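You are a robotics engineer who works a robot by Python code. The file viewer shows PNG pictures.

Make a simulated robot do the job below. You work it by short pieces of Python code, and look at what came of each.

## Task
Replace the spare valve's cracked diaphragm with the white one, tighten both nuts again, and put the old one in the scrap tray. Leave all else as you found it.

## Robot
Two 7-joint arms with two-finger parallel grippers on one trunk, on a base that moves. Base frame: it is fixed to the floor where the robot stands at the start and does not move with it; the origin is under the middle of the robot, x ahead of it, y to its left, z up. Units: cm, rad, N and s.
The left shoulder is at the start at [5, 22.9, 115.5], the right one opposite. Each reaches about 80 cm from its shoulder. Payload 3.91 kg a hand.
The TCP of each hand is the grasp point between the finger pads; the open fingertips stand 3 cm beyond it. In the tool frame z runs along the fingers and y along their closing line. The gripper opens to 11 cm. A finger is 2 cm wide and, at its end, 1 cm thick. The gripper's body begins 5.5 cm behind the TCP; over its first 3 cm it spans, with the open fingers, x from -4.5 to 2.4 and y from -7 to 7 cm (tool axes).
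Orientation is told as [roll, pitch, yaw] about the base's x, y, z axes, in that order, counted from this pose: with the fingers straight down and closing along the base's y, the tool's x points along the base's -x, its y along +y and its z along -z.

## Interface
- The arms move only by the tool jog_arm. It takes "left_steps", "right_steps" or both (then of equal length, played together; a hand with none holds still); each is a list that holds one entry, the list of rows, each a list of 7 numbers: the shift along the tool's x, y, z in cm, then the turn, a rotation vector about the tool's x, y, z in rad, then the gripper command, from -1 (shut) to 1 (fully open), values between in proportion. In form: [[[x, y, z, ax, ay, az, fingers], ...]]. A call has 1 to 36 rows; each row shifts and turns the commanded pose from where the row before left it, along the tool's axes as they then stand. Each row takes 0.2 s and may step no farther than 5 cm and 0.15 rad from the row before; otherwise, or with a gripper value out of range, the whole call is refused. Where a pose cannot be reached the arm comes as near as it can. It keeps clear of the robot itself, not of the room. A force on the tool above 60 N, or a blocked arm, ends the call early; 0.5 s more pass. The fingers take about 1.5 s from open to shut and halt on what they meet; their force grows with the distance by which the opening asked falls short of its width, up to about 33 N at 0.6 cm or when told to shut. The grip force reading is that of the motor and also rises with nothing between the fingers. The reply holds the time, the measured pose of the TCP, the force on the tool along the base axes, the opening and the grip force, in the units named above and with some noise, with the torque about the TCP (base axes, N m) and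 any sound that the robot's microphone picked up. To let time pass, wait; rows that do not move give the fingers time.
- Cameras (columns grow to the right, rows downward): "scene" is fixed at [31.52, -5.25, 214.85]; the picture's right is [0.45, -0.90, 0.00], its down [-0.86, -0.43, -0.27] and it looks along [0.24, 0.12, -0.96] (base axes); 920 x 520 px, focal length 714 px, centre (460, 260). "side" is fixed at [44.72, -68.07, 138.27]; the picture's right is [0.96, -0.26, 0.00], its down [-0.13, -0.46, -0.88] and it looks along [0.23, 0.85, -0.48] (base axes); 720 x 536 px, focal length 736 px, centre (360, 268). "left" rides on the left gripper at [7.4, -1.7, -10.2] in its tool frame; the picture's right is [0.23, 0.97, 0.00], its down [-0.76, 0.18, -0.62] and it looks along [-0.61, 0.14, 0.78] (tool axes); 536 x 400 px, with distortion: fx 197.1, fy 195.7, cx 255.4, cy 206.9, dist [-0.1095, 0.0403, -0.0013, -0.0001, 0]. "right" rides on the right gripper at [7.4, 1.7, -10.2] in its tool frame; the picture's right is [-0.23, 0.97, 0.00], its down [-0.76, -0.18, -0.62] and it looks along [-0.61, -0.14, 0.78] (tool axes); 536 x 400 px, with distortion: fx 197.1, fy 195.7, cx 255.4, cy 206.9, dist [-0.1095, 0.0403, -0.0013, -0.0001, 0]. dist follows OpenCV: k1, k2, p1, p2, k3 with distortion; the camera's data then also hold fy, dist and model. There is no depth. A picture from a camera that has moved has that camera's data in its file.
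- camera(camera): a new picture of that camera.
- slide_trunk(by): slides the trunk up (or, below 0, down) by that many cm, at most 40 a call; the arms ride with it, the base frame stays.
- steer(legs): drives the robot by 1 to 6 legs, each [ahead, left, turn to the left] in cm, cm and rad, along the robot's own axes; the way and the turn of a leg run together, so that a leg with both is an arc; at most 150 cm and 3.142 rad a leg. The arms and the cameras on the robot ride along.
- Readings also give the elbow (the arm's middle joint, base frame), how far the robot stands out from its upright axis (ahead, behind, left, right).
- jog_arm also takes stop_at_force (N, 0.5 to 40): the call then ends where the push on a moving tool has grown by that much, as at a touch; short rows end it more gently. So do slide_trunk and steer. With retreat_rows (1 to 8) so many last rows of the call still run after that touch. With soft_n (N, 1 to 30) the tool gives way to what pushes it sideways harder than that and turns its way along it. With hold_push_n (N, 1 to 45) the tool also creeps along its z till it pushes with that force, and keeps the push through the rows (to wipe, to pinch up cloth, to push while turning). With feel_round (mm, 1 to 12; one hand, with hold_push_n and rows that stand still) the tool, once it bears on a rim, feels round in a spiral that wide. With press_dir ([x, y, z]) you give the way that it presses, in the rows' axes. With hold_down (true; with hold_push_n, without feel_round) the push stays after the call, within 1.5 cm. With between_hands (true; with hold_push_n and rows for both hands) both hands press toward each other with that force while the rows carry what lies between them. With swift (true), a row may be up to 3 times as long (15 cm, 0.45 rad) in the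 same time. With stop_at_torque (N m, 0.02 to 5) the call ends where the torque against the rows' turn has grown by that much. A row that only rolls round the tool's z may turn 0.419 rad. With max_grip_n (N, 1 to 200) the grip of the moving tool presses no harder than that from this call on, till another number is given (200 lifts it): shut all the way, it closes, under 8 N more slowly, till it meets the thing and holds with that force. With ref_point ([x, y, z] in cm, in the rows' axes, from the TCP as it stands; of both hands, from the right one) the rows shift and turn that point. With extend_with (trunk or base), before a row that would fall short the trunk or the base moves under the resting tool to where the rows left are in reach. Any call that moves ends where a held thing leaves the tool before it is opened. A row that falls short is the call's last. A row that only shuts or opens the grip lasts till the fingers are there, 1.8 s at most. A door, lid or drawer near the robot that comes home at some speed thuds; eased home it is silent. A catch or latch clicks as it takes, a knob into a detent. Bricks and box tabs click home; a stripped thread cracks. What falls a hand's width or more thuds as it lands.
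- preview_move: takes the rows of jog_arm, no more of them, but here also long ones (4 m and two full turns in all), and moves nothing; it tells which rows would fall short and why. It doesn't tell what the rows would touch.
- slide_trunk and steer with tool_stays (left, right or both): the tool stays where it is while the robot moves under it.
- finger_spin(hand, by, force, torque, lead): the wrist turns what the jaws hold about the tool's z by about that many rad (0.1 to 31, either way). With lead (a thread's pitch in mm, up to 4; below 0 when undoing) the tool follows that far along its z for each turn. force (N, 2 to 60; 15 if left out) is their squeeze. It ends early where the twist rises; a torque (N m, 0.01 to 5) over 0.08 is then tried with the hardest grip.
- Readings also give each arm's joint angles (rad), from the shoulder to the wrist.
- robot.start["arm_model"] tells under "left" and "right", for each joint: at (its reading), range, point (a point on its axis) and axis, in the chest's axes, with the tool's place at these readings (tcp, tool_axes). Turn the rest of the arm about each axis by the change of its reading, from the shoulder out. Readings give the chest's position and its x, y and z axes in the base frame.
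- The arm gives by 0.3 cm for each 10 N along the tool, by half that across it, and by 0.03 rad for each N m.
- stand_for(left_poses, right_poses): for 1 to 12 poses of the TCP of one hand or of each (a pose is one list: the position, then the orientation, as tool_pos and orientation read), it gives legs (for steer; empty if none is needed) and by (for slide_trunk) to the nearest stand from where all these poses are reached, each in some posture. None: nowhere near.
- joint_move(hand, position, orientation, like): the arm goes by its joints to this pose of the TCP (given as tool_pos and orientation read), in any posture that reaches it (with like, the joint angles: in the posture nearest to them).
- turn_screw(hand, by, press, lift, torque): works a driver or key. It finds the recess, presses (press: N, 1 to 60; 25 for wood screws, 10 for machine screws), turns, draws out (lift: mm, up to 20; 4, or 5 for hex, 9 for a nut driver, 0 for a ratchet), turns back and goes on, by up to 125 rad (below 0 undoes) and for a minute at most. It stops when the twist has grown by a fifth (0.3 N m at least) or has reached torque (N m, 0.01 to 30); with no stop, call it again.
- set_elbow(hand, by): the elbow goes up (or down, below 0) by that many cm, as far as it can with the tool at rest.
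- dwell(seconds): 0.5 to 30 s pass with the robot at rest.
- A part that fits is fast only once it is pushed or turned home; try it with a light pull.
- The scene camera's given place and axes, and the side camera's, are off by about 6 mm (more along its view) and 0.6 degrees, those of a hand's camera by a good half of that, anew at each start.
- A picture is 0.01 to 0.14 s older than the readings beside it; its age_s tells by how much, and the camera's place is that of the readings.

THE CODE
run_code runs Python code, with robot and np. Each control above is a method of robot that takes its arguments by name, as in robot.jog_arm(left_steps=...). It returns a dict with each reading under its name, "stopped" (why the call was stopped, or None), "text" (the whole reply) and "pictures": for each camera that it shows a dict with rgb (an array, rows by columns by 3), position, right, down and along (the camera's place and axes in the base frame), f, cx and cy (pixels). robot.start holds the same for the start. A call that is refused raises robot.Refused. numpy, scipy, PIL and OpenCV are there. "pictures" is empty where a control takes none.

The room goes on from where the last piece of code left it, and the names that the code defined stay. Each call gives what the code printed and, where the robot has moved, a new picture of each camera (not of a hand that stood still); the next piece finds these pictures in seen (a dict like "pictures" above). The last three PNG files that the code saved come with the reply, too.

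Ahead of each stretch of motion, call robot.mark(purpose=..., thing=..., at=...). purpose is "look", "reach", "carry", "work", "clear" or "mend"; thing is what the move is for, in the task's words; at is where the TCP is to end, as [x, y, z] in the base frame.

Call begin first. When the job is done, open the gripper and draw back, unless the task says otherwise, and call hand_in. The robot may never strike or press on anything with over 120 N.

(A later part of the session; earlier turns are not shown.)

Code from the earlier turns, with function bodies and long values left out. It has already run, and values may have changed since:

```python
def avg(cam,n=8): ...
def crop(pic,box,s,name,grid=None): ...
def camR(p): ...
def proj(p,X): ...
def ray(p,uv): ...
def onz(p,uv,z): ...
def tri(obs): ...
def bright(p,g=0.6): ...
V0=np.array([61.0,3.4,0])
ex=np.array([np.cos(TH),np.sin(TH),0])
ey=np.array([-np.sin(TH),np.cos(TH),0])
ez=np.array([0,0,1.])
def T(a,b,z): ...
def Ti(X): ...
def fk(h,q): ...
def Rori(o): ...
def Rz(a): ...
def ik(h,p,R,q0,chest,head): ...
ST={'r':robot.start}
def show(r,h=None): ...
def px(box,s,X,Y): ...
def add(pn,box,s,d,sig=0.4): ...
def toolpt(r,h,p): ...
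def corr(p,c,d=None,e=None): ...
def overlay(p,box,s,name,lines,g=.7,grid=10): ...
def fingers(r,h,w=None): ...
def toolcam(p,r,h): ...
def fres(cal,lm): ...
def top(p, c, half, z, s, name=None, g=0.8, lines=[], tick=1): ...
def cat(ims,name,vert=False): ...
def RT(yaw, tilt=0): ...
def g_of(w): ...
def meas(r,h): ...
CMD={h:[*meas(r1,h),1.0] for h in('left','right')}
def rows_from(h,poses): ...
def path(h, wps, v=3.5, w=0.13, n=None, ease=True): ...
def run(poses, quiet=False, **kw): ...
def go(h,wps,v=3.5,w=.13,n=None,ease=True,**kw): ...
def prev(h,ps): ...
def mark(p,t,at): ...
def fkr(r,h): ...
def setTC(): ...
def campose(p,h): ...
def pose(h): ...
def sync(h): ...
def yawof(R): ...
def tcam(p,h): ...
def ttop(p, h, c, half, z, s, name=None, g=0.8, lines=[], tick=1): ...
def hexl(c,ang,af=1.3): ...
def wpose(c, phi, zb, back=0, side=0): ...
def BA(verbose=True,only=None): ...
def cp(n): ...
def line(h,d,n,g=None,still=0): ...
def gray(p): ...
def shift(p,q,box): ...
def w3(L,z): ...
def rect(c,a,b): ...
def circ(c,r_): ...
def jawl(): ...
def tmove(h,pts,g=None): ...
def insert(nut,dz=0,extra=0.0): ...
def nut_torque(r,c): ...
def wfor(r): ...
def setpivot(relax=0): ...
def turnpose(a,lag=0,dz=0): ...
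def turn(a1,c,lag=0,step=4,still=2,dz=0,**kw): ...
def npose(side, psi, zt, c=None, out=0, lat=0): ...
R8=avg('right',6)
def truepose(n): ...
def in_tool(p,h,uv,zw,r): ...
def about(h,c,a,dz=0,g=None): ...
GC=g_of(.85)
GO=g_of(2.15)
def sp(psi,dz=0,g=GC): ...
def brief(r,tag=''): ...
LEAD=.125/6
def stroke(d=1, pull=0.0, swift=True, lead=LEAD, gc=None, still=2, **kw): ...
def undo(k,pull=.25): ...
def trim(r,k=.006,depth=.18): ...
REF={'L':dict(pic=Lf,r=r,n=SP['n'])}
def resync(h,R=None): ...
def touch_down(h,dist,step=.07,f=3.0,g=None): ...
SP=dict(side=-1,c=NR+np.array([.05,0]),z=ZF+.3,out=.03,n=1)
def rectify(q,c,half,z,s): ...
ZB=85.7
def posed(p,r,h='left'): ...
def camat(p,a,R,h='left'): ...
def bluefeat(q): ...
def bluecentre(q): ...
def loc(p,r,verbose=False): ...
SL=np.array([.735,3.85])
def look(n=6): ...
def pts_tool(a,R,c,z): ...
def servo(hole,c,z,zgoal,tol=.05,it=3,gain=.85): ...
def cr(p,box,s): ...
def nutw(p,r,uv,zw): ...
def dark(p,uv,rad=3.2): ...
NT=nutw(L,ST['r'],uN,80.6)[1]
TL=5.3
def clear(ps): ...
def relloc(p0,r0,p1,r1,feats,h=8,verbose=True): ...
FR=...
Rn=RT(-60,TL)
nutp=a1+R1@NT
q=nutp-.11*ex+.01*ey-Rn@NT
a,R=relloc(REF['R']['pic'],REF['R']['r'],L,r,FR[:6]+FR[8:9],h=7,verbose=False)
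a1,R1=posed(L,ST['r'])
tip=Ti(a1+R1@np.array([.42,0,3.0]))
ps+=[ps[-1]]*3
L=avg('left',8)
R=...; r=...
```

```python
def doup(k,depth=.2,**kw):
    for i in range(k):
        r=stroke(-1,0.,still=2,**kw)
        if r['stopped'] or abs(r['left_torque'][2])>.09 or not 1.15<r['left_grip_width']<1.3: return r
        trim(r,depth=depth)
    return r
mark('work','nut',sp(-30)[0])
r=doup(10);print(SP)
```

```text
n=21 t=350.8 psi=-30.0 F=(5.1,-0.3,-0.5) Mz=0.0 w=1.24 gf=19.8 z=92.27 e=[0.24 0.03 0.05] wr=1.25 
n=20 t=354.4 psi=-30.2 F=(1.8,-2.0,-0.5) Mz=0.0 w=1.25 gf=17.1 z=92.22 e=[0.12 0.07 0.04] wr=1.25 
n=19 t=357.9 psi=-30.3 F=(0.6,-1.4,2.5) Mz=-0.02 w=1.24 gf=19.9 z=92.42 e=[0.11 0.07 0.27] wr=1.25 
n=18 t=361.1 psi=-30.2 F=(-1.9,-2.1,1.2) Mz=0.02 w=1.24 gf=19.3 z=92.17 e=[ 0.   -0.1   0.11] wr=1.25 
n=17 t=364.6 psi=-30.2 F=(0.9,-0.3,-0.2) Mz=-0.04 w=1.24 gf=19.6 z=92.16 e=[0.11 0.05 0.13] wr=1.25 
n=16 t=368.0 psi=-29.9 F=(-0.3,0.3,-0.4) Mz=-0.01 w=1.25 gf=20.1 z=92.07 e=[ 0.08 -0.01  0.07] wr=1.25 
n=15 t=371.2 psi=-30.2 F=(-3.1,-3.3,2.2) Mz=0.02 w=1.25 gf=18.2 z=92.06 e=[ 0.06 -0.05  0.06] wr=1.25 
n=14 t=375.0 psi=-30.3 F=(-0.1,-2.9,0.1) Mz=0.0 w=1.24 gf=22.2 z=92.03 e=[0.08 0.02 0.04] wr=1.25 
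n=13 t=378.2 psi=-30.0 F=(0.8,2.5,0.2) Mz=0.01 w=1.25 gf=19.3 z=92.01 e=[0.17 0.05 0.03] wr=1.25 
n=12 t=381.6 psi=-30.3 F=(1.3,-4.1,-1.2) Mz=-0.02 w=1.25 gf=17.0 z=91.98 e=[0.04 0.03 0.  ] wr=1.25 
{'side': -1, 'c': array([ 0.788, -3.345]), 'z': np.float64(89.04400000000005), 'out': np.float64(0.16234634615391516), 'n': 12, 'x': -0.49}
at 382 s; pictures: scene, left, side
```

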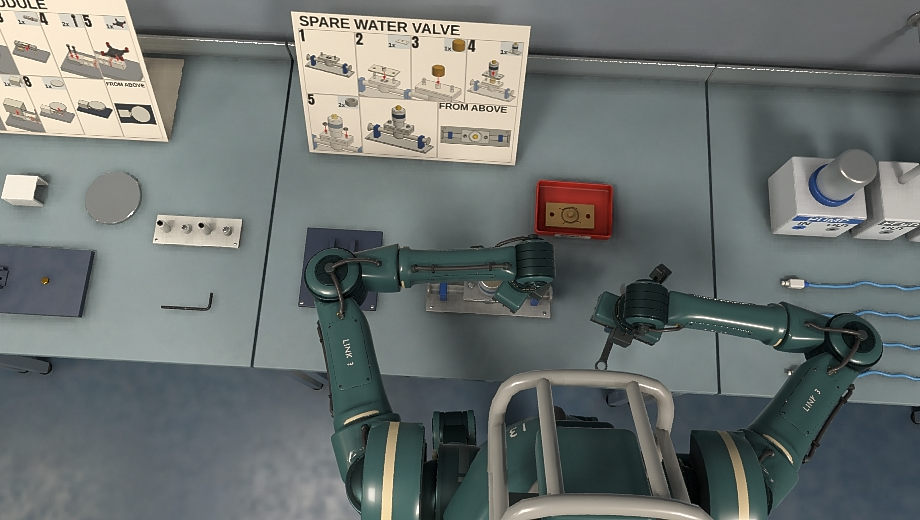

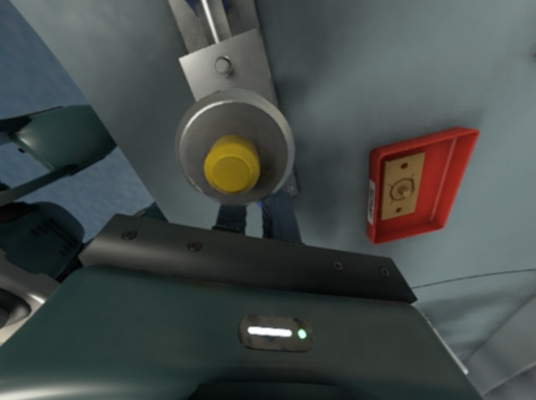

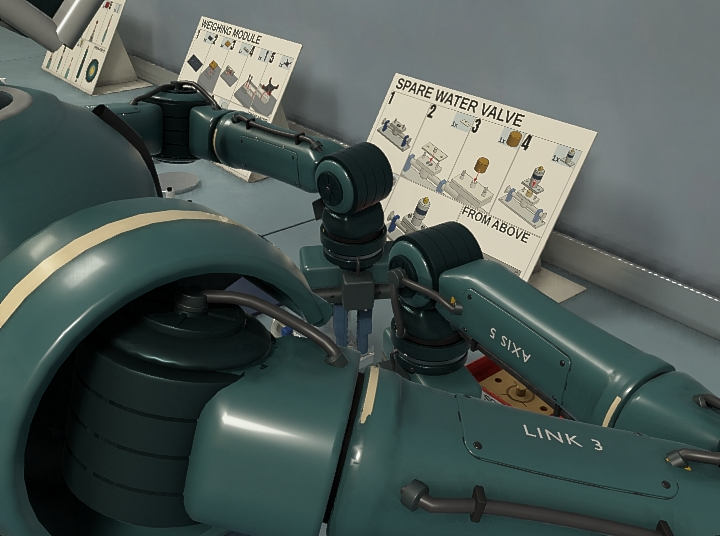

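```python
r=doup(10,depth=.23);print(SP)
cat([cr(avg('right',6),(0,180,110,300),5),cr(R8,(0,180,110,300),5)],'a.png')
```

```text
n=11 t=385.0 psi=-30.0 F=(-1.2,-2.0,2.2) Mz=-0.05 w=1.24 gf=19.6 z=92.15 e=[0.12 0.1  0.17] wr=1.25 
n=10 t=388.6 psi=-30.1 F=(0.9,-0.3,0.5) Mz=0.0 w=1.25 gf=19.4 z=91.89 e=[ 0.18  0.08 -0.03] wr=1.25 
n=9 t=391.8 psi=-30.2 F=(1.0,-4.0,0.4) Mz=-0.01 w=1.24 gf=20.0 z=92.03 e=[0.15 0.02 0.09] wr=1.25 
n=8 t=395.4 psi=-30.2 F=(1.0,-1.9,1.6) Mz=-0.03 w=1.24 gf=20.1 z=92.02 e=[0.15 0.05 0.11] wr=1.25 
n=7 t=398.6 psi=-30.2 F=(0.8,-3.1,-0.8) Mz=0.0 w=1.24 gf=19.4 z=91.91 e=[0.18 0.16 0.04] wr=1.25 
n=6 t=402.0 psi=-30.2 F=(-2.5,-2.0,2.4) Mz=0.0 w=1.25 gf=17.6 z=91.85 e=[ 0.07  0.12 -0.02] wr=1.25 
n=5 t=405.2 psi=-30.0 F=(-2.2,0.7,-0.3) Mz=0.02 w=1.25 gf=19.5 z=91.88 e=[0.01 0.17 0.  ] wr=1.25 
n=4 t=408.6 psi=-30.2 F=(1.2,-2.7,1.9) Mz=-0.02 w=1.25 gf=17.1 z=91.94 e=[0.2  0.12 0.07] wr=1.25 
n=3 t=411.8 psi=-29.9 F=(2.7,-0.6,-1.0) Mz=-0.05 w=1.24 gf=22.4 z=92.12 e=[0.12 0.15 0.28] wr=1.25 
n=2 t=415.0 psi=-30.2 F=(2.1,-2.0,3.1) Mz=-0.03 w=1.24 gf=22.3 z=92.09 e=[0.06 0.11 0.35] wr=1.25 
{'side': -1, 'c': array([ 0.811, -3.452]), 'z': np.float64(88.72226666666675), 'out': np.float64(0.17304351983337846), 'n': 2, 'x': -0.51}
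at 415 s; pictures: scene, side, a.png
```

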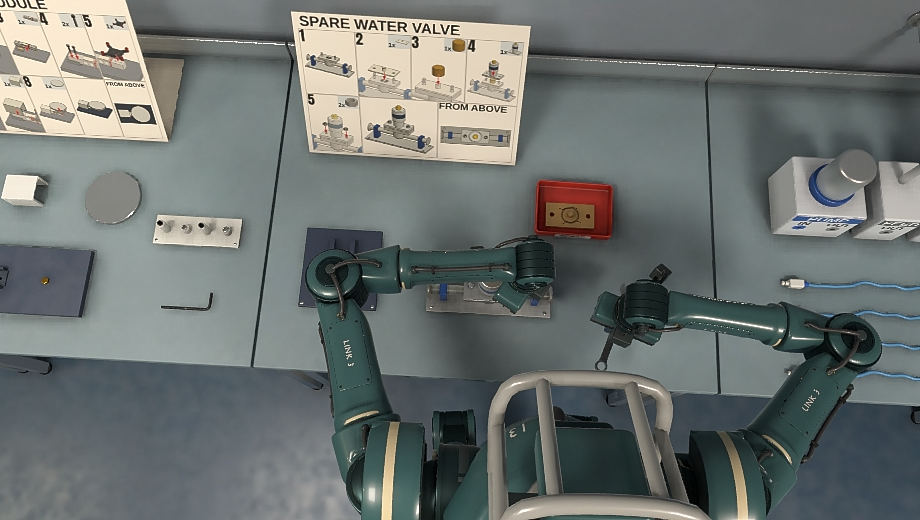

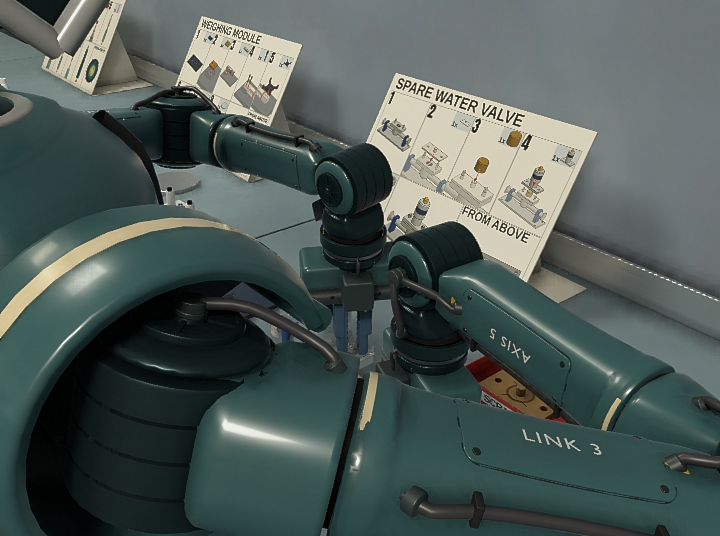

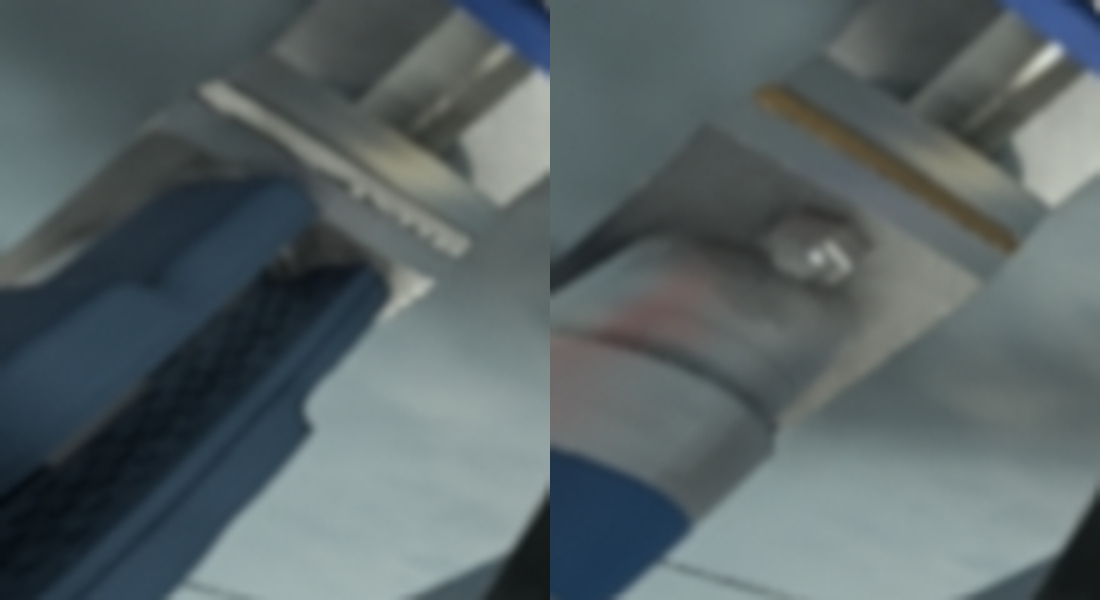

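```python
def laststroke(tq=.08):
    p,R,_=CMD['left']
    ps=[(p,R,GO)]+[sp(a,0,GO) for a in np.linspace(-30,30,5)[1:]];ps+=[ps[-1],sp(30,0,GC)]
    r=run({'left':ps},quiet=True,swift=True);brief(r,'shut')
    if r['stopped']: return r
    ps=[sp(a,-LEAD*(i+1)/10) for i,a in enumerate(np.linspace(30,-30,11)[1:])];ps+=[ps[-1]]*2
    r=run({'left':ps},quiet=True,stop_at_torque=tq);SP['z']-=LEAD;SP['n']-=1;brief(r,f"n={SP['n']}");return r
SP['z']=88.68
for i in range(4):
    r=laststroke()
    if r['stopped'] or abs(r['left_torque'][2])>.08 or not 1.15<r['left_grip_width']<1.3: break
    n_=SP['n'];SP['n']=max(n_,0);trim(r,depth=.23);SP['n']=n_
```

```text
shut t=417.2 psi=30.2 F=(-3.2,-0.4,3.8) Mz=0.08 w=1.24 gf=17.9 z=91.68 e=[-0.03  0.12  0.05] wr=1.25 
n=1 t=420.1 psi=-30.0 F=(-1.4,-1.2,2.6) Mz=0.05 w=1.23 gf=17.2 z=91.74 e=[0.13 0.28 0.13] wr=1.25 
shut t=422.1 psi=30.2 F=(-1.0,1.2,4.2) Mz=0.12 w=1.22 gf=22.4 z=91.82 e=[0.05 0.14 0.18] wr=1.25 
n=0 t=423.2 psi=19.3 F=(-0.6,0.3,1.1) Mz=-0.05 w=1.22 gf=19.6 z=91.82 e=[0. 0. 0.] wr=1.25 stopped in row 4 (left hand): the torque grew by the amount asked; the commanded pose is now the measured one
at 423 s; pictures: scene, left, side
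```

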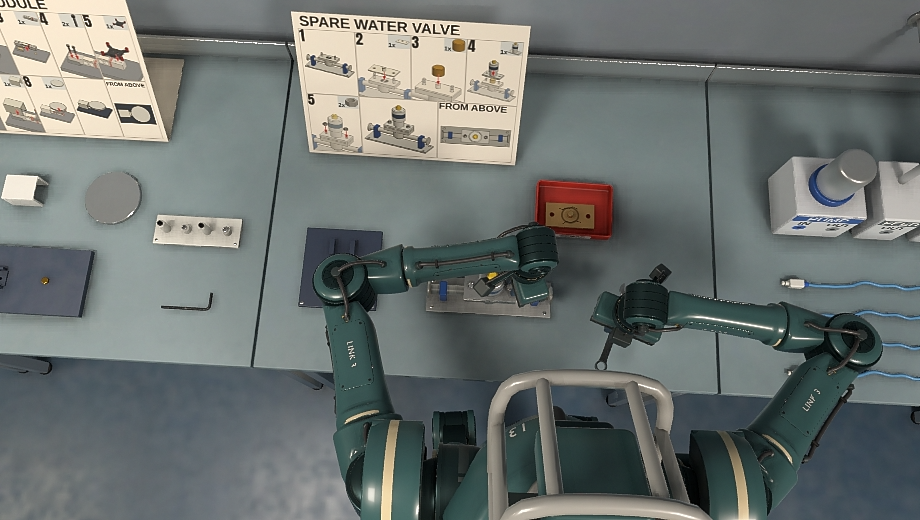

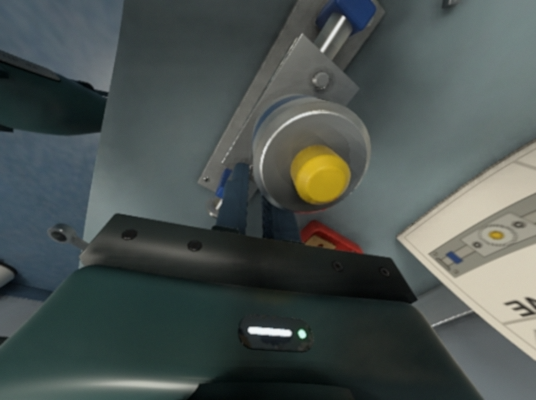

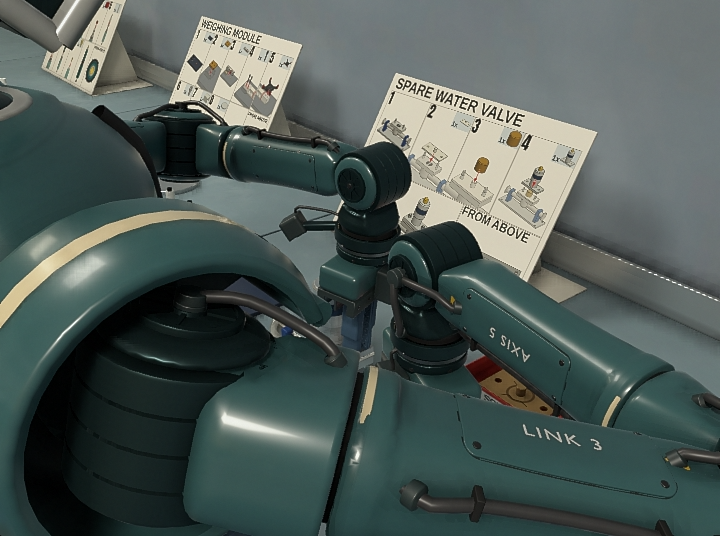

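```python
resync('left');p,R,g=CMD['left'];tip=Ti(p+R@np.array([.42+SP['out'],0,3.0]));print(tip,SP)
c=tip[:2]
ps=[about('left',c,-49.3*(i+1)/10,dz=.03) for i in range(10)];ps+=[ps[-1]]*3
r=run({'left':ps},quiet=True,stop_at_torque=.13);brief(r,'rest')
```

```text
[ 0.864 -3.454 88.841] {'side': -1, 'c': array([ 0.802, -3.46 ]), 'z': np.float64(88.67082500000002), 'out': np.float64(0.20477320426287393), 'n': 0, 'x': -0.32}
rest t=424.1 psi=16.5 F=(0.4,-0.3,0.3) Mz=0.06 w=1.23 gf=20.2 z=91.82 e=[0. 0. 0.] wr=1.25 stopped in row 3 (left hand): the torque grew by the amount asked; the commanded pose is now the measured one
at 424 s; pictures: scene, side
```

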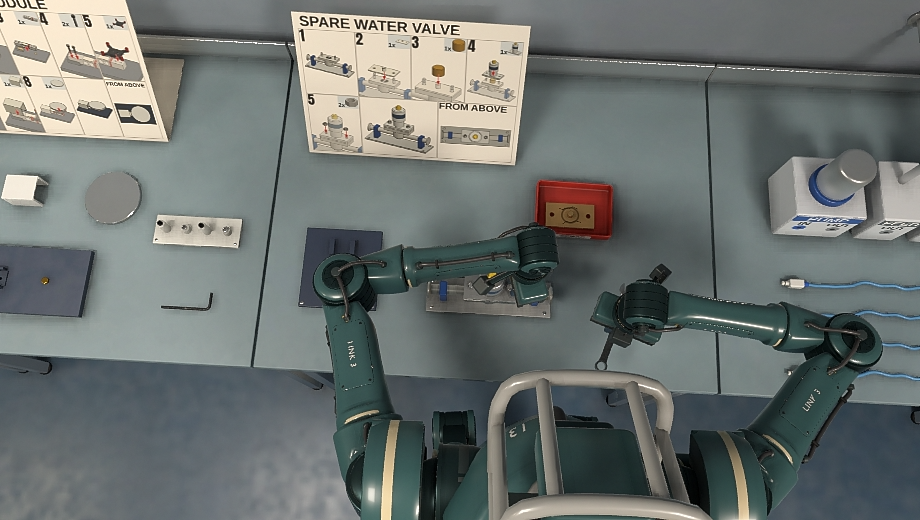

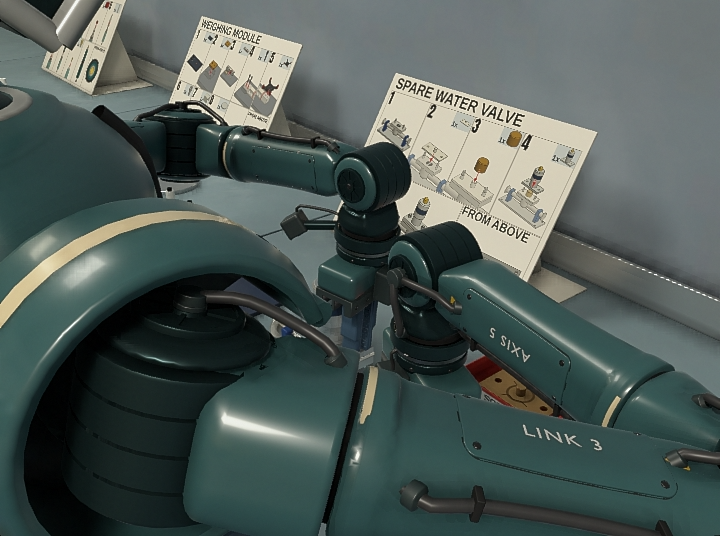

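```python
PHI={'R':16.5+1.5-30}
uL0=dark(REF['L']['table']['pic'],(254,184));AL=nutw(REF['L']['table']['pic'],REF['L']['table']['r'],uL0,80.6);print(uL0,AL)
resync('left');p,R,g=CMD['left'];P0=Ti(p)
mark('clear','nut',p+1.5*ez)
r=run({'left':[(p,R,GO)]},quiet=True)
RL=RT(-90,-5);goal=T(AL[0][0],AL[0][1],80.6+.8)-RL@np.array([-.36,0,2.62]);print(Ti(goal))
wp=[(T(P0[0]+.1,P0[1]-.25,93.3),R,GO),(T(2.0,-5.2,94),RT(-76,5),GO),(T(5.3,-5.4,94),RT(-82,4),GO),(T(8.2,-.5,93.8),RT(-88,2),GO),(T(8.5,9,90.5),RT(-90,-2),g_of(2.3)),(T(8.5,15.4,86.5),RL,g_of(2.3)),(goal,RL,g_of(2.3))]
ps=path('left',wp,v=2.6);print([float(x[0]) for x in clear(ps)],[float(x[1]) for x in clear(ps)])
mark('reach','nut',goal)
r=run({'left':ps+[ps[-1]]})
L=avg('left',8);W=avg('right',8)
cat([cr(REF['L']['table']['pic'],(215,140,295,220),6),cr(L,(215,140,295,220),6)],'a.png')
cat([cr(W,(0,180,110,300),5),cr(R8,(0,180,110,300),5)],'b.png')
```

```text
[253.256 182.874] (array([ 8.327, 15.898, 80.6  ]), array([-0.225, -0.065,  2.458]), array([ 8.395, 16.34 , 83.028]))
[ 8.327 16.485 83.979]
[1.1, 2.4, 2.9, 2.4, 2.4, 2.7, 3.5, 5.1, 6.9, 8.9, 11.0, 12.6, 13.3, 13.5] [90.0, 90.9, 90.9, 90.9, 90.8, 90.4, 89.6, 88.6, 87.5, 86.4, 85.0, 83.4, 81.8, 80.9]
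t=427.9 stopped=None
 left: T[ 8.109 16.517 83.86 ] rpy 0.003 -0.082 yawT -90.0 F[-0.5, 0.1, -1.1] M[0.0, 0.01, 0.02] w=2.26 gf=0.0 q=[1.18, 0.88, -1.426, 1.672, 1.365, -1.381, -0.81]
  err left [-0.218  0.031 -0.119] [ 0.006 -0.001 -0.   ]
   ["left joints allow a turn about the tool's z of: [2.094, -3.84]"]
at 428 s; pictures: scene, left, side, a.png, b.png
```

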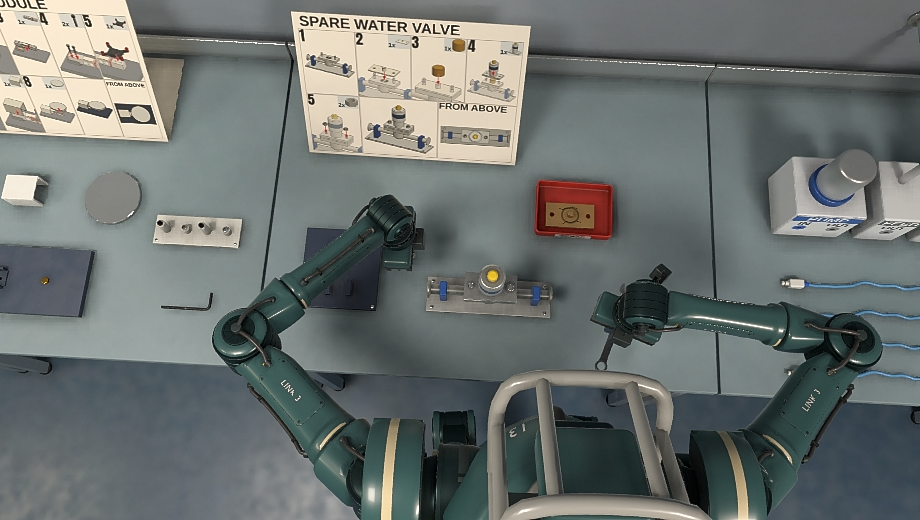

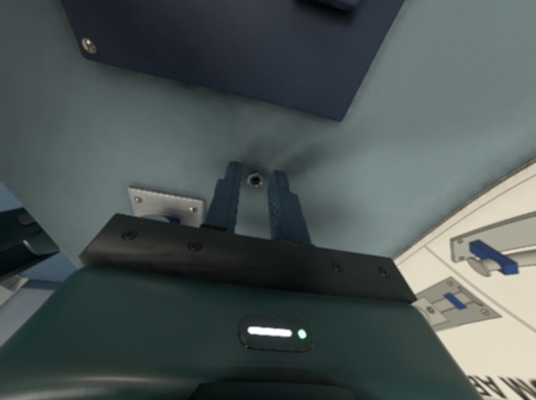

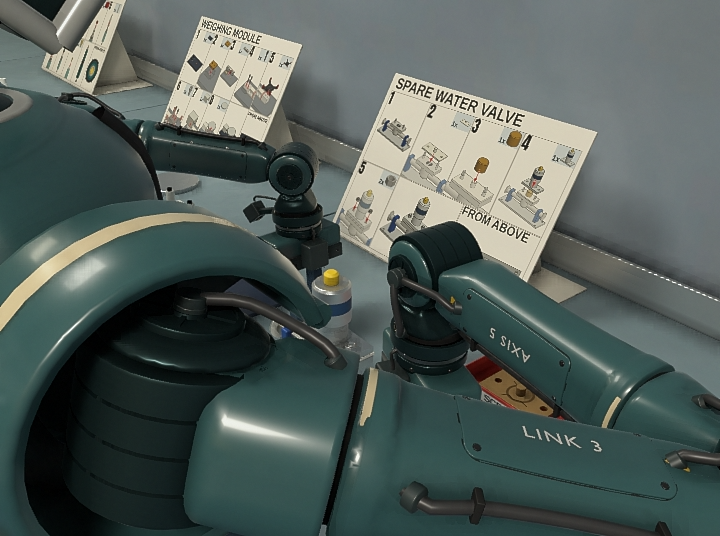

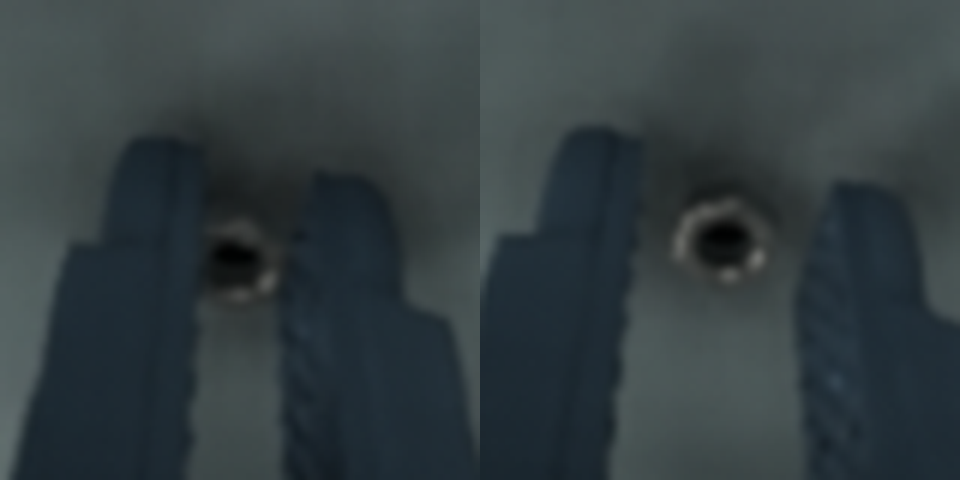

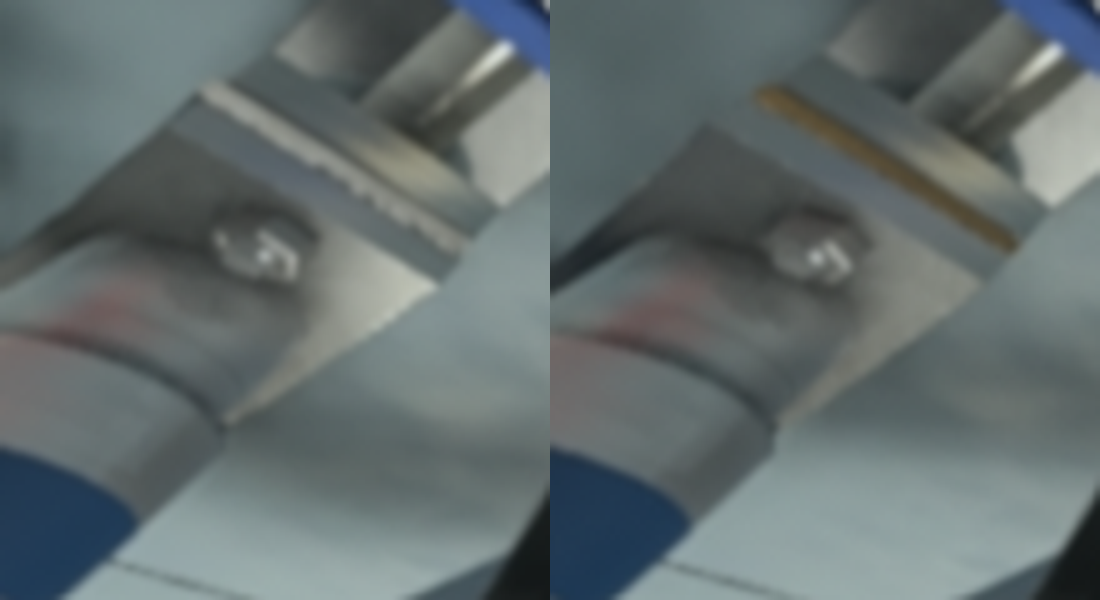

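```python
u1=dark(L,(255,180));B=nutw(L,ST['r'],u1,80.6);print(u1,B)
a,R=posed(L,ST['r']);top(camat(L,a,R),B[0][:2],(1.4,1.4),80.6,220,'a.png',tick=.5,lines=[hexl(B[0][:2],90)])
want=B[0]-Ti(V0+RL@np.array([-.36,-.06,2.62]));print('tcp want',want,'now',B[2])
```

```text
[255.068 179.694] (array([ 8.184, 15.842, 80.6  ]), array([-0.417,  0.118,  3.324]), array([ 8.057, 16.529, 83.878]))
tcp want [ 8.244 16.429 83.179] now [ 8.057 16.529 83.878]
at 428 s; pictures: a.png
```

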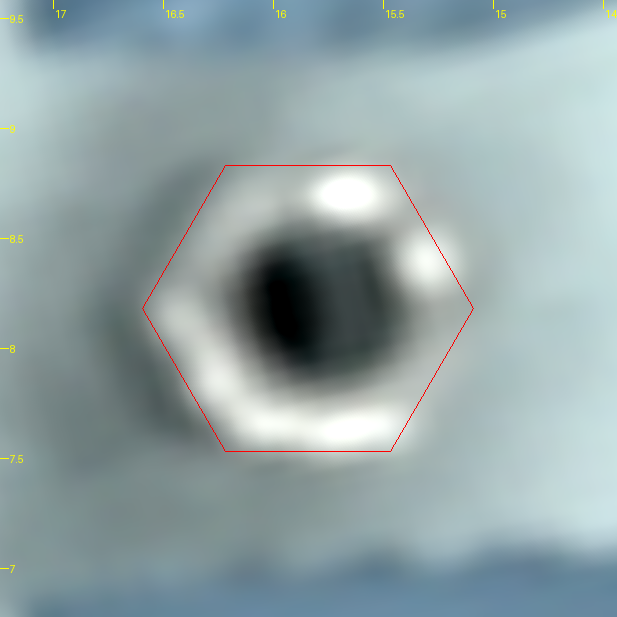

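```python
g0=T(8.22,16.38,83.1);mark('reach','nut',g0)
CMD['left']=[a,R,g_of(2.3)];p0=a
ps=[(p0+(g0-p0)*np.array([min(1,2*s),min(1,2*s),s]),RL,g_of(2.3)) for s in (.3,.6,.85,1)]
r=run({'left':ps+[ps[-1]]},stop_at_force=3)
if not r['stopped']:
    r=run({'left':[(CMD['left'][0],RL,GC)]*3})
L=avg('left',8)
cat([cr(REF['L']['table']['pic'],(215,140,295,220),6),cr(L,(215,140,295,220),6)],'a.png')
u1=dark(L,(254,183));B=nutw(L,r,u1,80.6);print(u1,B);NT=B[1];print(posed(L,r)[1].T@ez)
crop(REF['L']['pic'],(90,0,430,240),3,'b.png',grid=20)
```

```text
t=429.1 stopped=None
 left: T[ 8.299 16.379 83.22 ] rpy 0.001 -0.088 yawT -90.1 F[0.2, -0.1, 0.9] M[0.03, 0.0, 0.01] w=2.26 gf=0.0 q=[1.164, 0.871, -1.428, 1.655, 1.361, -1.361, -0.82]
  err left [ 0.079 -0.001  0.12 ] [-0.    -0.001 -0.002]
   ["left joints allow a turn about the tool's z of: [2.094, -3.84]"]
t=430.3 stopped=None
 left: T[ 8.296 16.37  83.23 ] rpy 0.001 -0.088 yawT -90.1 F[0.0, 0.7, 0.2] M[-0.03, 0.03, 0.01] w=1.24 gf=18.1 q=[1.164, 0.871, -1.428, 1.655, 1.361, -1.361, -0.82]
  err left [ 0.076 -0.01   0.13 ] [-0.    -0.001 -0.002]
   ["left joints allow a turn about the tool's z of: [2.094, -3.84]"]
[253.149 182.748] (array([ 8.247, 15.901, 80.6  ]), array([-0.263, -0.066,  2.536]), array([ 8.307, 16.386, 83.103]))
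[-0.088  0.002 -0.996]
at 430 s; pictures: scene, left, side, a.png, b.png
```

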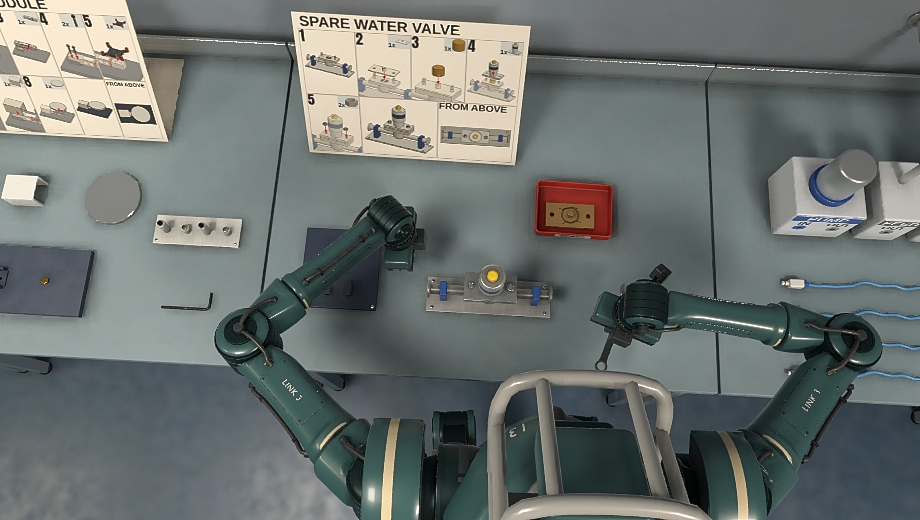

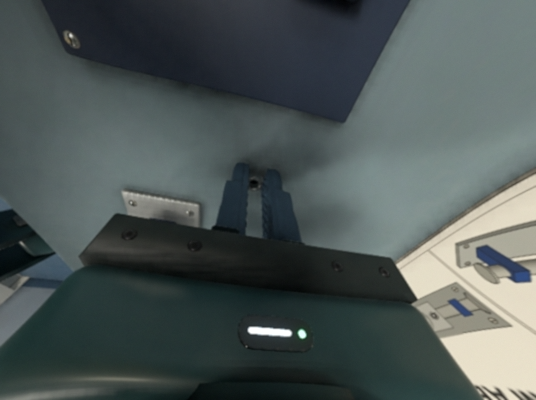

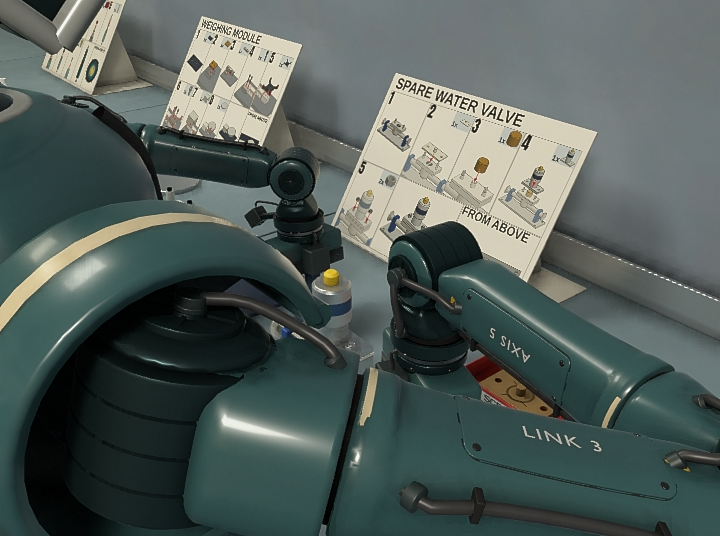

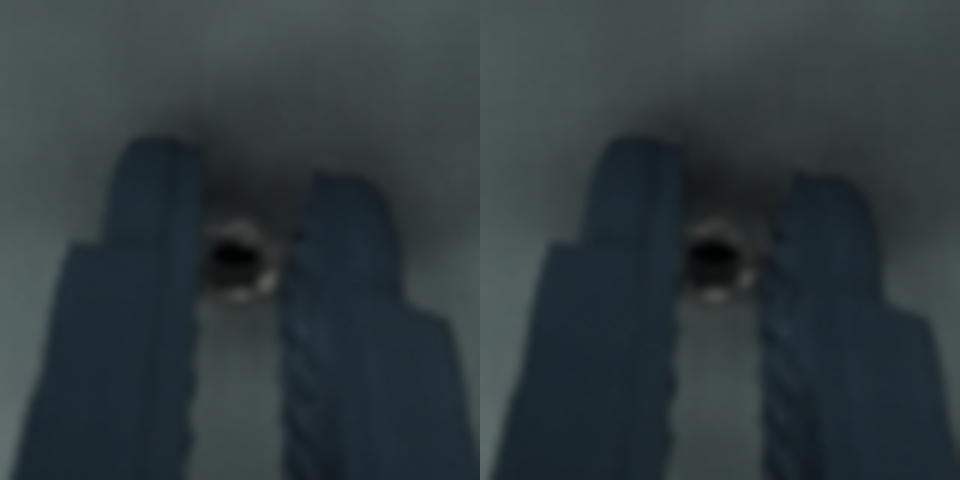

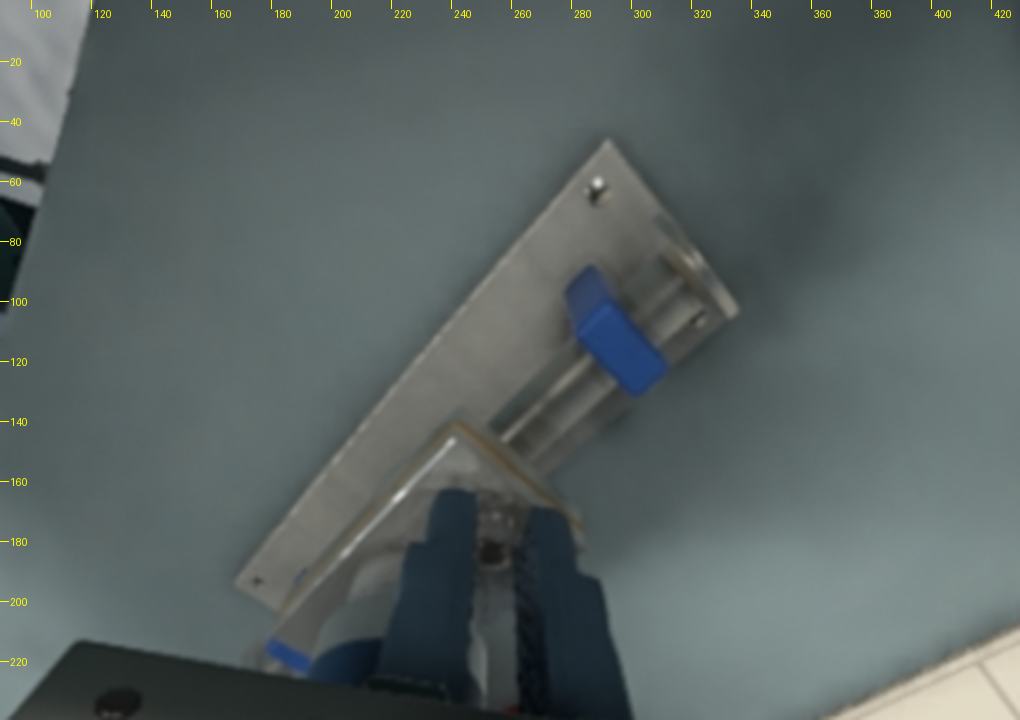

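```python
a0,R0=posed(REF['L']['pic'],REF['L']['r']);refn=Ti(a0+R0@AL[1]);print('ref nut',refn)
resync('left',RL);P0=Ti(CMD['left'][0]);Rn=RT(-60,-5)
goal=T(refn[0]+.03,refn[1]-.05,90.85)-Rn@NT;print(Ti(goal))
wp=[(T(P0[0],P0[1]-.2,86.5),RL,GC),(T(6,12.5,92.3),RT(-80,-5),GC),(T(1.6,7.3,94),RT(-64,-5),GC),(T(.6,5.1,93.65),Rn,GC),(goal,Rn,GC)]
ps=path('left',wp,v=2.1);print([float(x[0]) for x in clear(ps)],[float(x[1]) for x in clear(ps)])
mark('carry','nut',goal)
r=run({'left':ps+[ps[-1]]})
L=avg('left',8)
FL=[(288,63,80.8),(292,50,80.7),(332,103,80.7),(286,92,83),(302,127,ZB),(308,121,ZB),(283,113,ZB),(174,194,80.7),(184,216,ZB)]
a,R=relloc(REF['L']['pic'],REF['L']['r'],L,r,FL,h=7);print('nut at',Ti(a+R@NT),'by reading',Ti(posed(L,r)[0]+R@NT))
cat([cr(REF['L']['pic'],(215,130,295,210),4),cr(REF['L']['up'],(215,130,295,210),4),cr(L,(215,130,295,210),4)],'a.png')
```

```text
ref nut [ 0.587  3.938 89.967]
[ 0.433  4.34  93.353]
[13.4, 13.3, 12.8, 11.6, 10.0, 8.5, 6.8, 5.0, 3.3, 1.7, 0.7, 0.2] [81.1, 83.1, 84.9, 86.8, 88.3, 89.3, 90.0, 90.6, 90.9, 90.8, 90.5, 90.3]
t=433.2 stopped=None
 left: T[ 0.426  4.34  93.7  ] rpy -0.002 -0.091 yawT -60.3 F[-0.4, -0.4, -0.2] M[0.04, -0.02, -0.03] w=1.24 gf=17.7 q=[1.321, 0.733, -1.382, 2.073, 1.398, -1.588, 0.236]
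  err left [-0.007  0.001  0.347] [-0.004 -0.002 -0.005]
   ["left joints allow a turn about the tool's z of: [3.142, -2.793]"]
(288, 63) [0.9 0.1 0.5]
(292, 50) [ 0.98 -0.    0.4 ]
(332, 103) [ 0.96 -0.6   0.5 ]
(286, 92) [0.98 0.2  0.8 ]
(302, 127) [0.91 0.4  1.  ]
(308, 121) [0.88 0.6  0.9 ]
(283, 113) [0.9 0.2 1. ]
(174, 194) [ 0.88 -0.    1.1 ]
(184, 216) [0.79 0.9  0.3 ]
corr [-0.063  0.007 -0.146] [ 0.002 -0.002 -0.002] res 0.89
nut at [ 0.518  3.946 90.995] by reading [ 0.581  3.94  91.141]
at 433 s; pictures: scene, left, side, a.png
```

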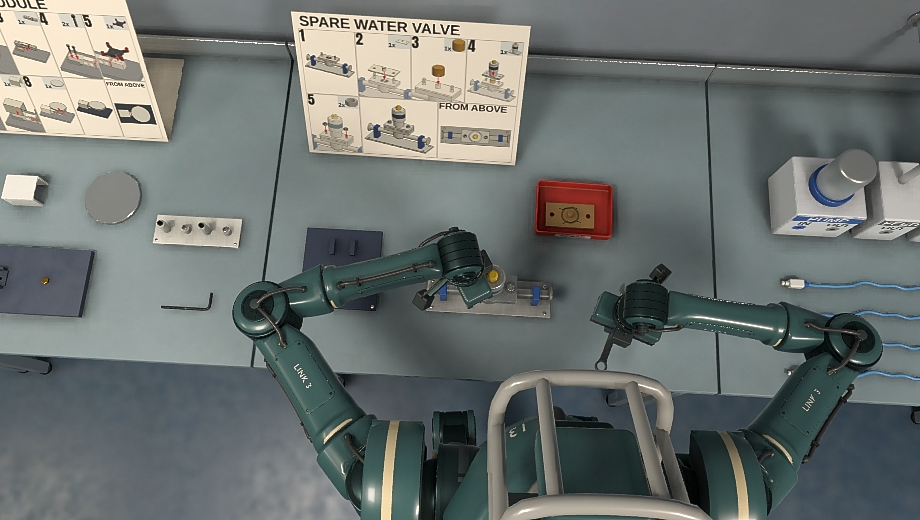

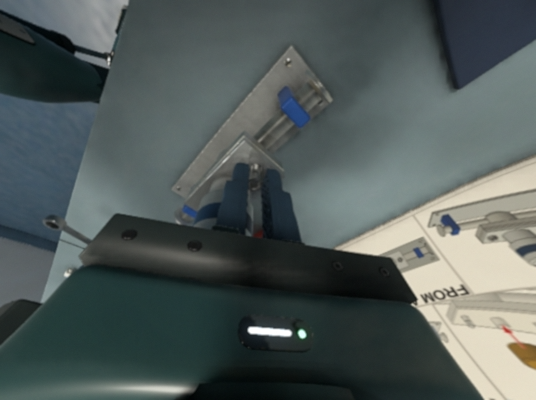

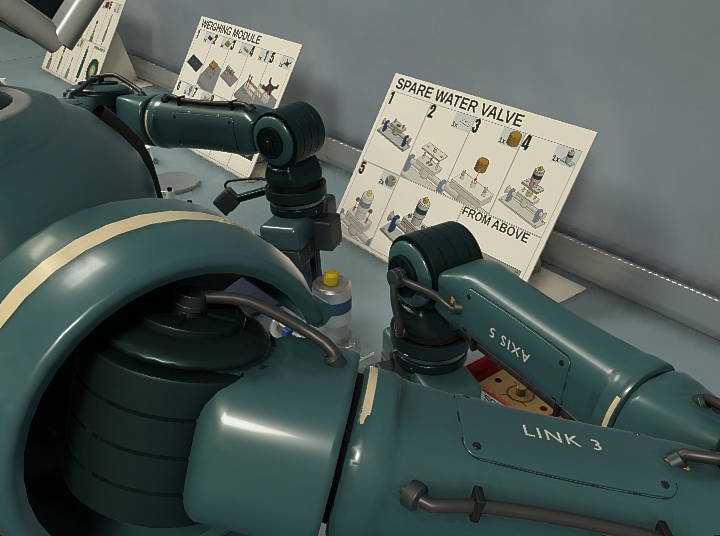

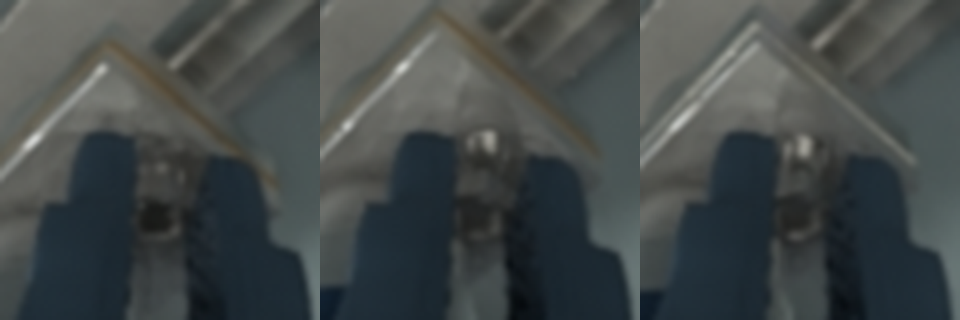

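```python
a1,R1=posed(L,ST['r']);CMD['left']=[a1,R1,GC]
q=a1+R1@NT+.06*ex-.04*ey-Rn@NT
mark('carry','nut',q-1.3*ez)
ps=[(q-ez*d,Rn,GC) for d in (.15,.4,.6,.74,.86,.98,1.1,1.2,1.3,1.4,1.5,1.5)]
r=run({'left':ps},stop_at_force=4)
L=avg('left',8)
a,R=relloc(REF['L']['pic'],REF['L']['r'],L,r,FL,h=7,verbose=False);print('nut at',Ti(a+R@NT),'by reading',Ti(posed(L,r)[0]+R@NT))
cat([cr(REF['L']['pic'],(215,130,295,210),6),cr(L,(215,130,295,210),6)],'a.png')
```

```text
t=435.0 stopped=stopped in row 6 (left hand): the force on the tool changed by as much as was asked; the commanded pose now lies on the row's line, as far along as the tool got
 left: T[ 0.519  4.354 92.82 ] rpy -0.002 -0.089 yawT -59.8 F[-0.2, 0.8, 0.9] M[0.0, 0.01, 0.03] w=1.24 gf=18.2 q=[1.306, 0.73, -1.391, 2.065, 1.377, -1.576, 0.241]
  err left [0.067 0.006 0.675] [-0.003 -0.     0.004]
   ["left joints allow a turn about the tool's z of: [3.142, -2.793]", "stopped in row 6 (left hand): the force on the tool changed by as much as was asked; the commanded pose now lies on the row's line, as far along as the tool got"]
nut at [ 0.632  3.876 90.216] by reading [ 0.713  3.902 90.338]
at 435 s; pictures: scene, left, side, a.png
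```

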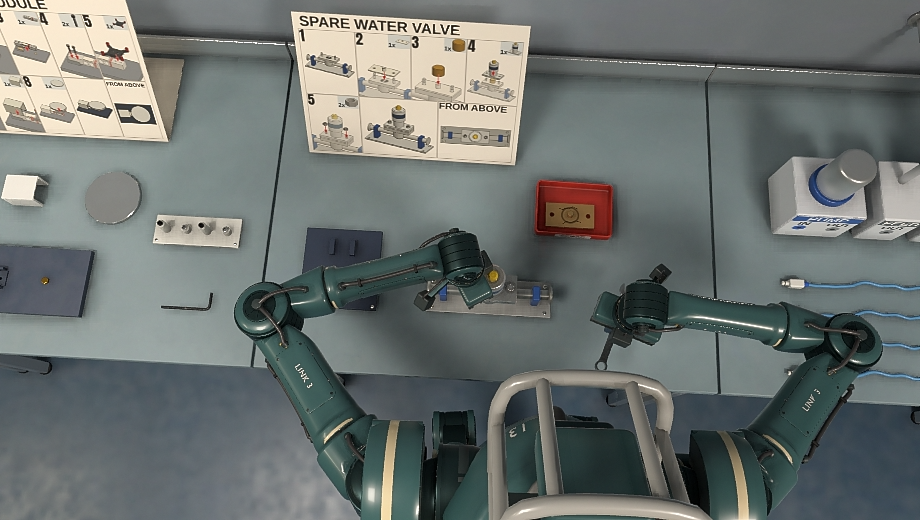

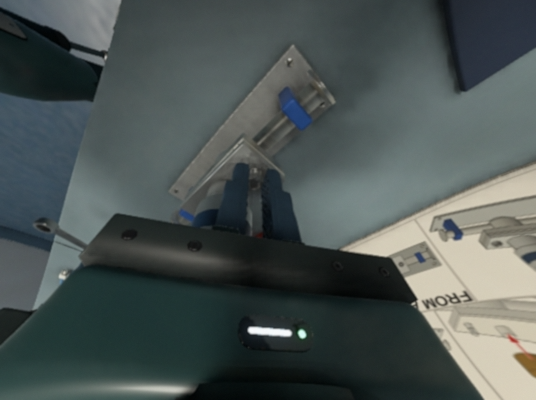

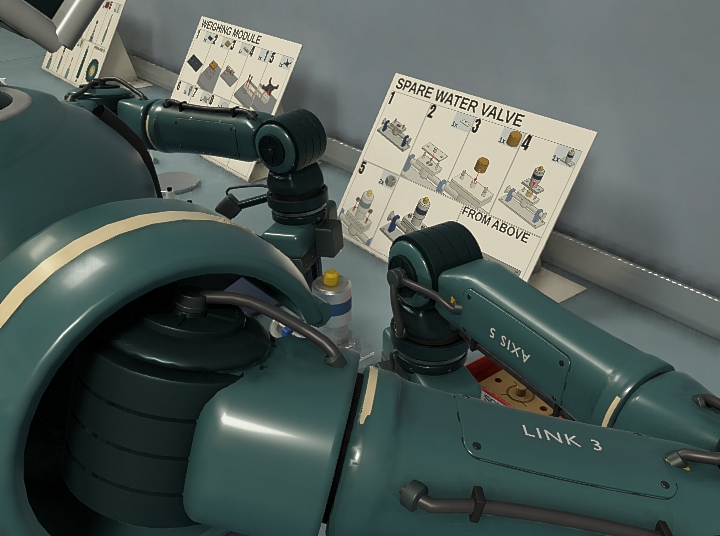

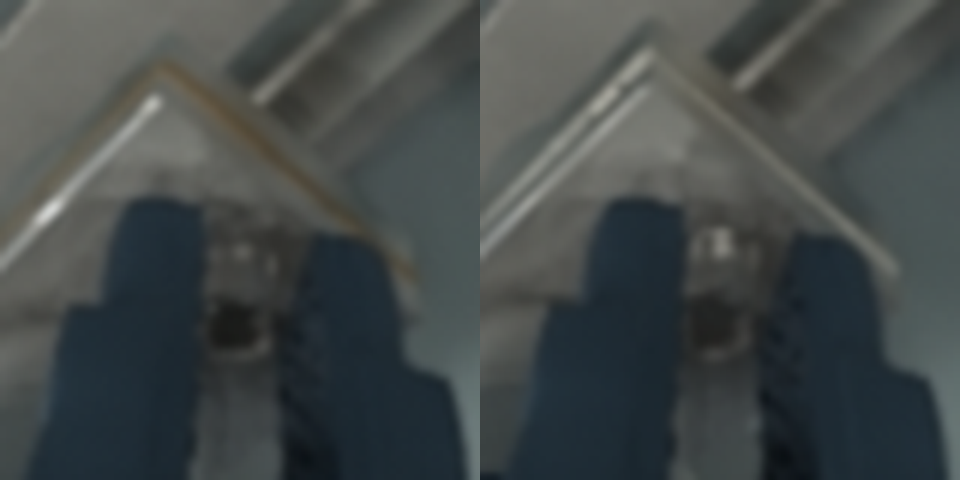

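```python
for nm,p,r_,nt in (('now',L,ST['r'],NT),('ref',REF['L']['pic'],REF['L']['r'],AL[1]),('up',REF['L']['up'],REF['L']['rup'],AL[1])):
    a,R=loc(p,r_,True);print(nm,'master nut',Ti(a+R@nt).round(3),'tcp',Ti(a).round(3))
a,R=loc(L,ST['r']);q=camat(L,a,R)
i1=top(q,SL,(1.3,1.3),88.65,190,None,tick=.5,lines=[circ(SL,.4)])
i2=top(q,SL,(1.3,1.3),Ti(a+R@NT)[2],190,None,tick=.5,lines=[circ(SL,.4),hexl(SL,120)])
cat([i1,i2],'a.png')
```

```text
edges [ 2.065 -1.113  9.663  8.322] corr [-0.035 -0.103]
now master nut [ 0.673  3.797 90.338] tcp [ 0.49   4.254 92.84 ]
edges [ 1.942 -1.135  9.647  8.322] corr [ 0.088 -0.087]
ref master nut [ 0.675  3.851 89.967] tcp [ 0.524  4.25  92.399]
edges [ 1.982 -1.147  9.655  8.33 ] corr [ 0.048 -0.095]
up master nut [ 0.738  3.619 90.91 ] tcp [ 0.581  4.037 93.338]
at 435 s; pictures: a.png
```

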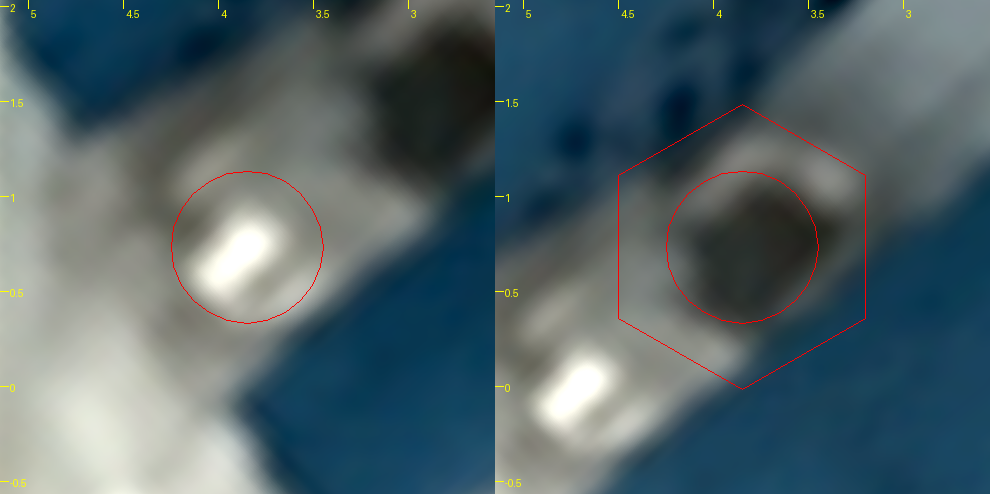

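```python
a1,R1=posed(L,ST['r']);CMD['left']=[a1,R1,GC]
q=a1+R1@NT+.0*ex+.10*ey-Rn@NT
ps=[(q-ez*d,Rn,GC) for d in (-.04,-.04,.06,.16,.26,.36,.46,.56,.64,.64)]
r=run({'left':ps},stop_at_force=4)
L=avg('left',8)
a,R=loc(L,r);print('master nut',Ti(a+R@NT))
a,R=relloc(REF['L']['pic'],REF['L']['r'],L,r,FL,h=7,verbose=False);print('nut at',Ti(a+R@NT),'by reading',Ti(posed(L,r)[0]+R@NT))
cat([cr(REF['L']['pic'],(215,130,295,210),6),cr(L,(215,130,295,210),6)],'a.png')
```

```text
t=437.5 stopped=stopped in row 10 (left hand): the force on the tool changed by as much as was asked; the commanded pose now lies on the row's line, as far along as the tool got
 left: T[ 0.492  4.442 92.6  ] rpy 0.002 -0.081 yawT -59.9 F[-0.1, 0.1, 0.2] M[-0.04, 0.04, -0.02] w=1.24 gf=17.6 q=[1.299, 0.73, -1.396, 2.065, 1.368, -1.578, 0.241]
  err left [-0.031 -0.009  0.399] [0.005 0.004 0.001]
   ["left joints allow a turn about the tool's z of: [3.142, -2.793]", "stopped in row 10 (left hand): the force on the tool changed by as much as was asked; the commanded pose now lies on the row's line, as far along as the tool got"]
master nut [ 0.614  3.914 89.933]
nut at [ 0.577  4.002 89.847] by reading [ 0.65   4.029 89.934]
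at 438 s; pictures: scene, left, side, a.png
```

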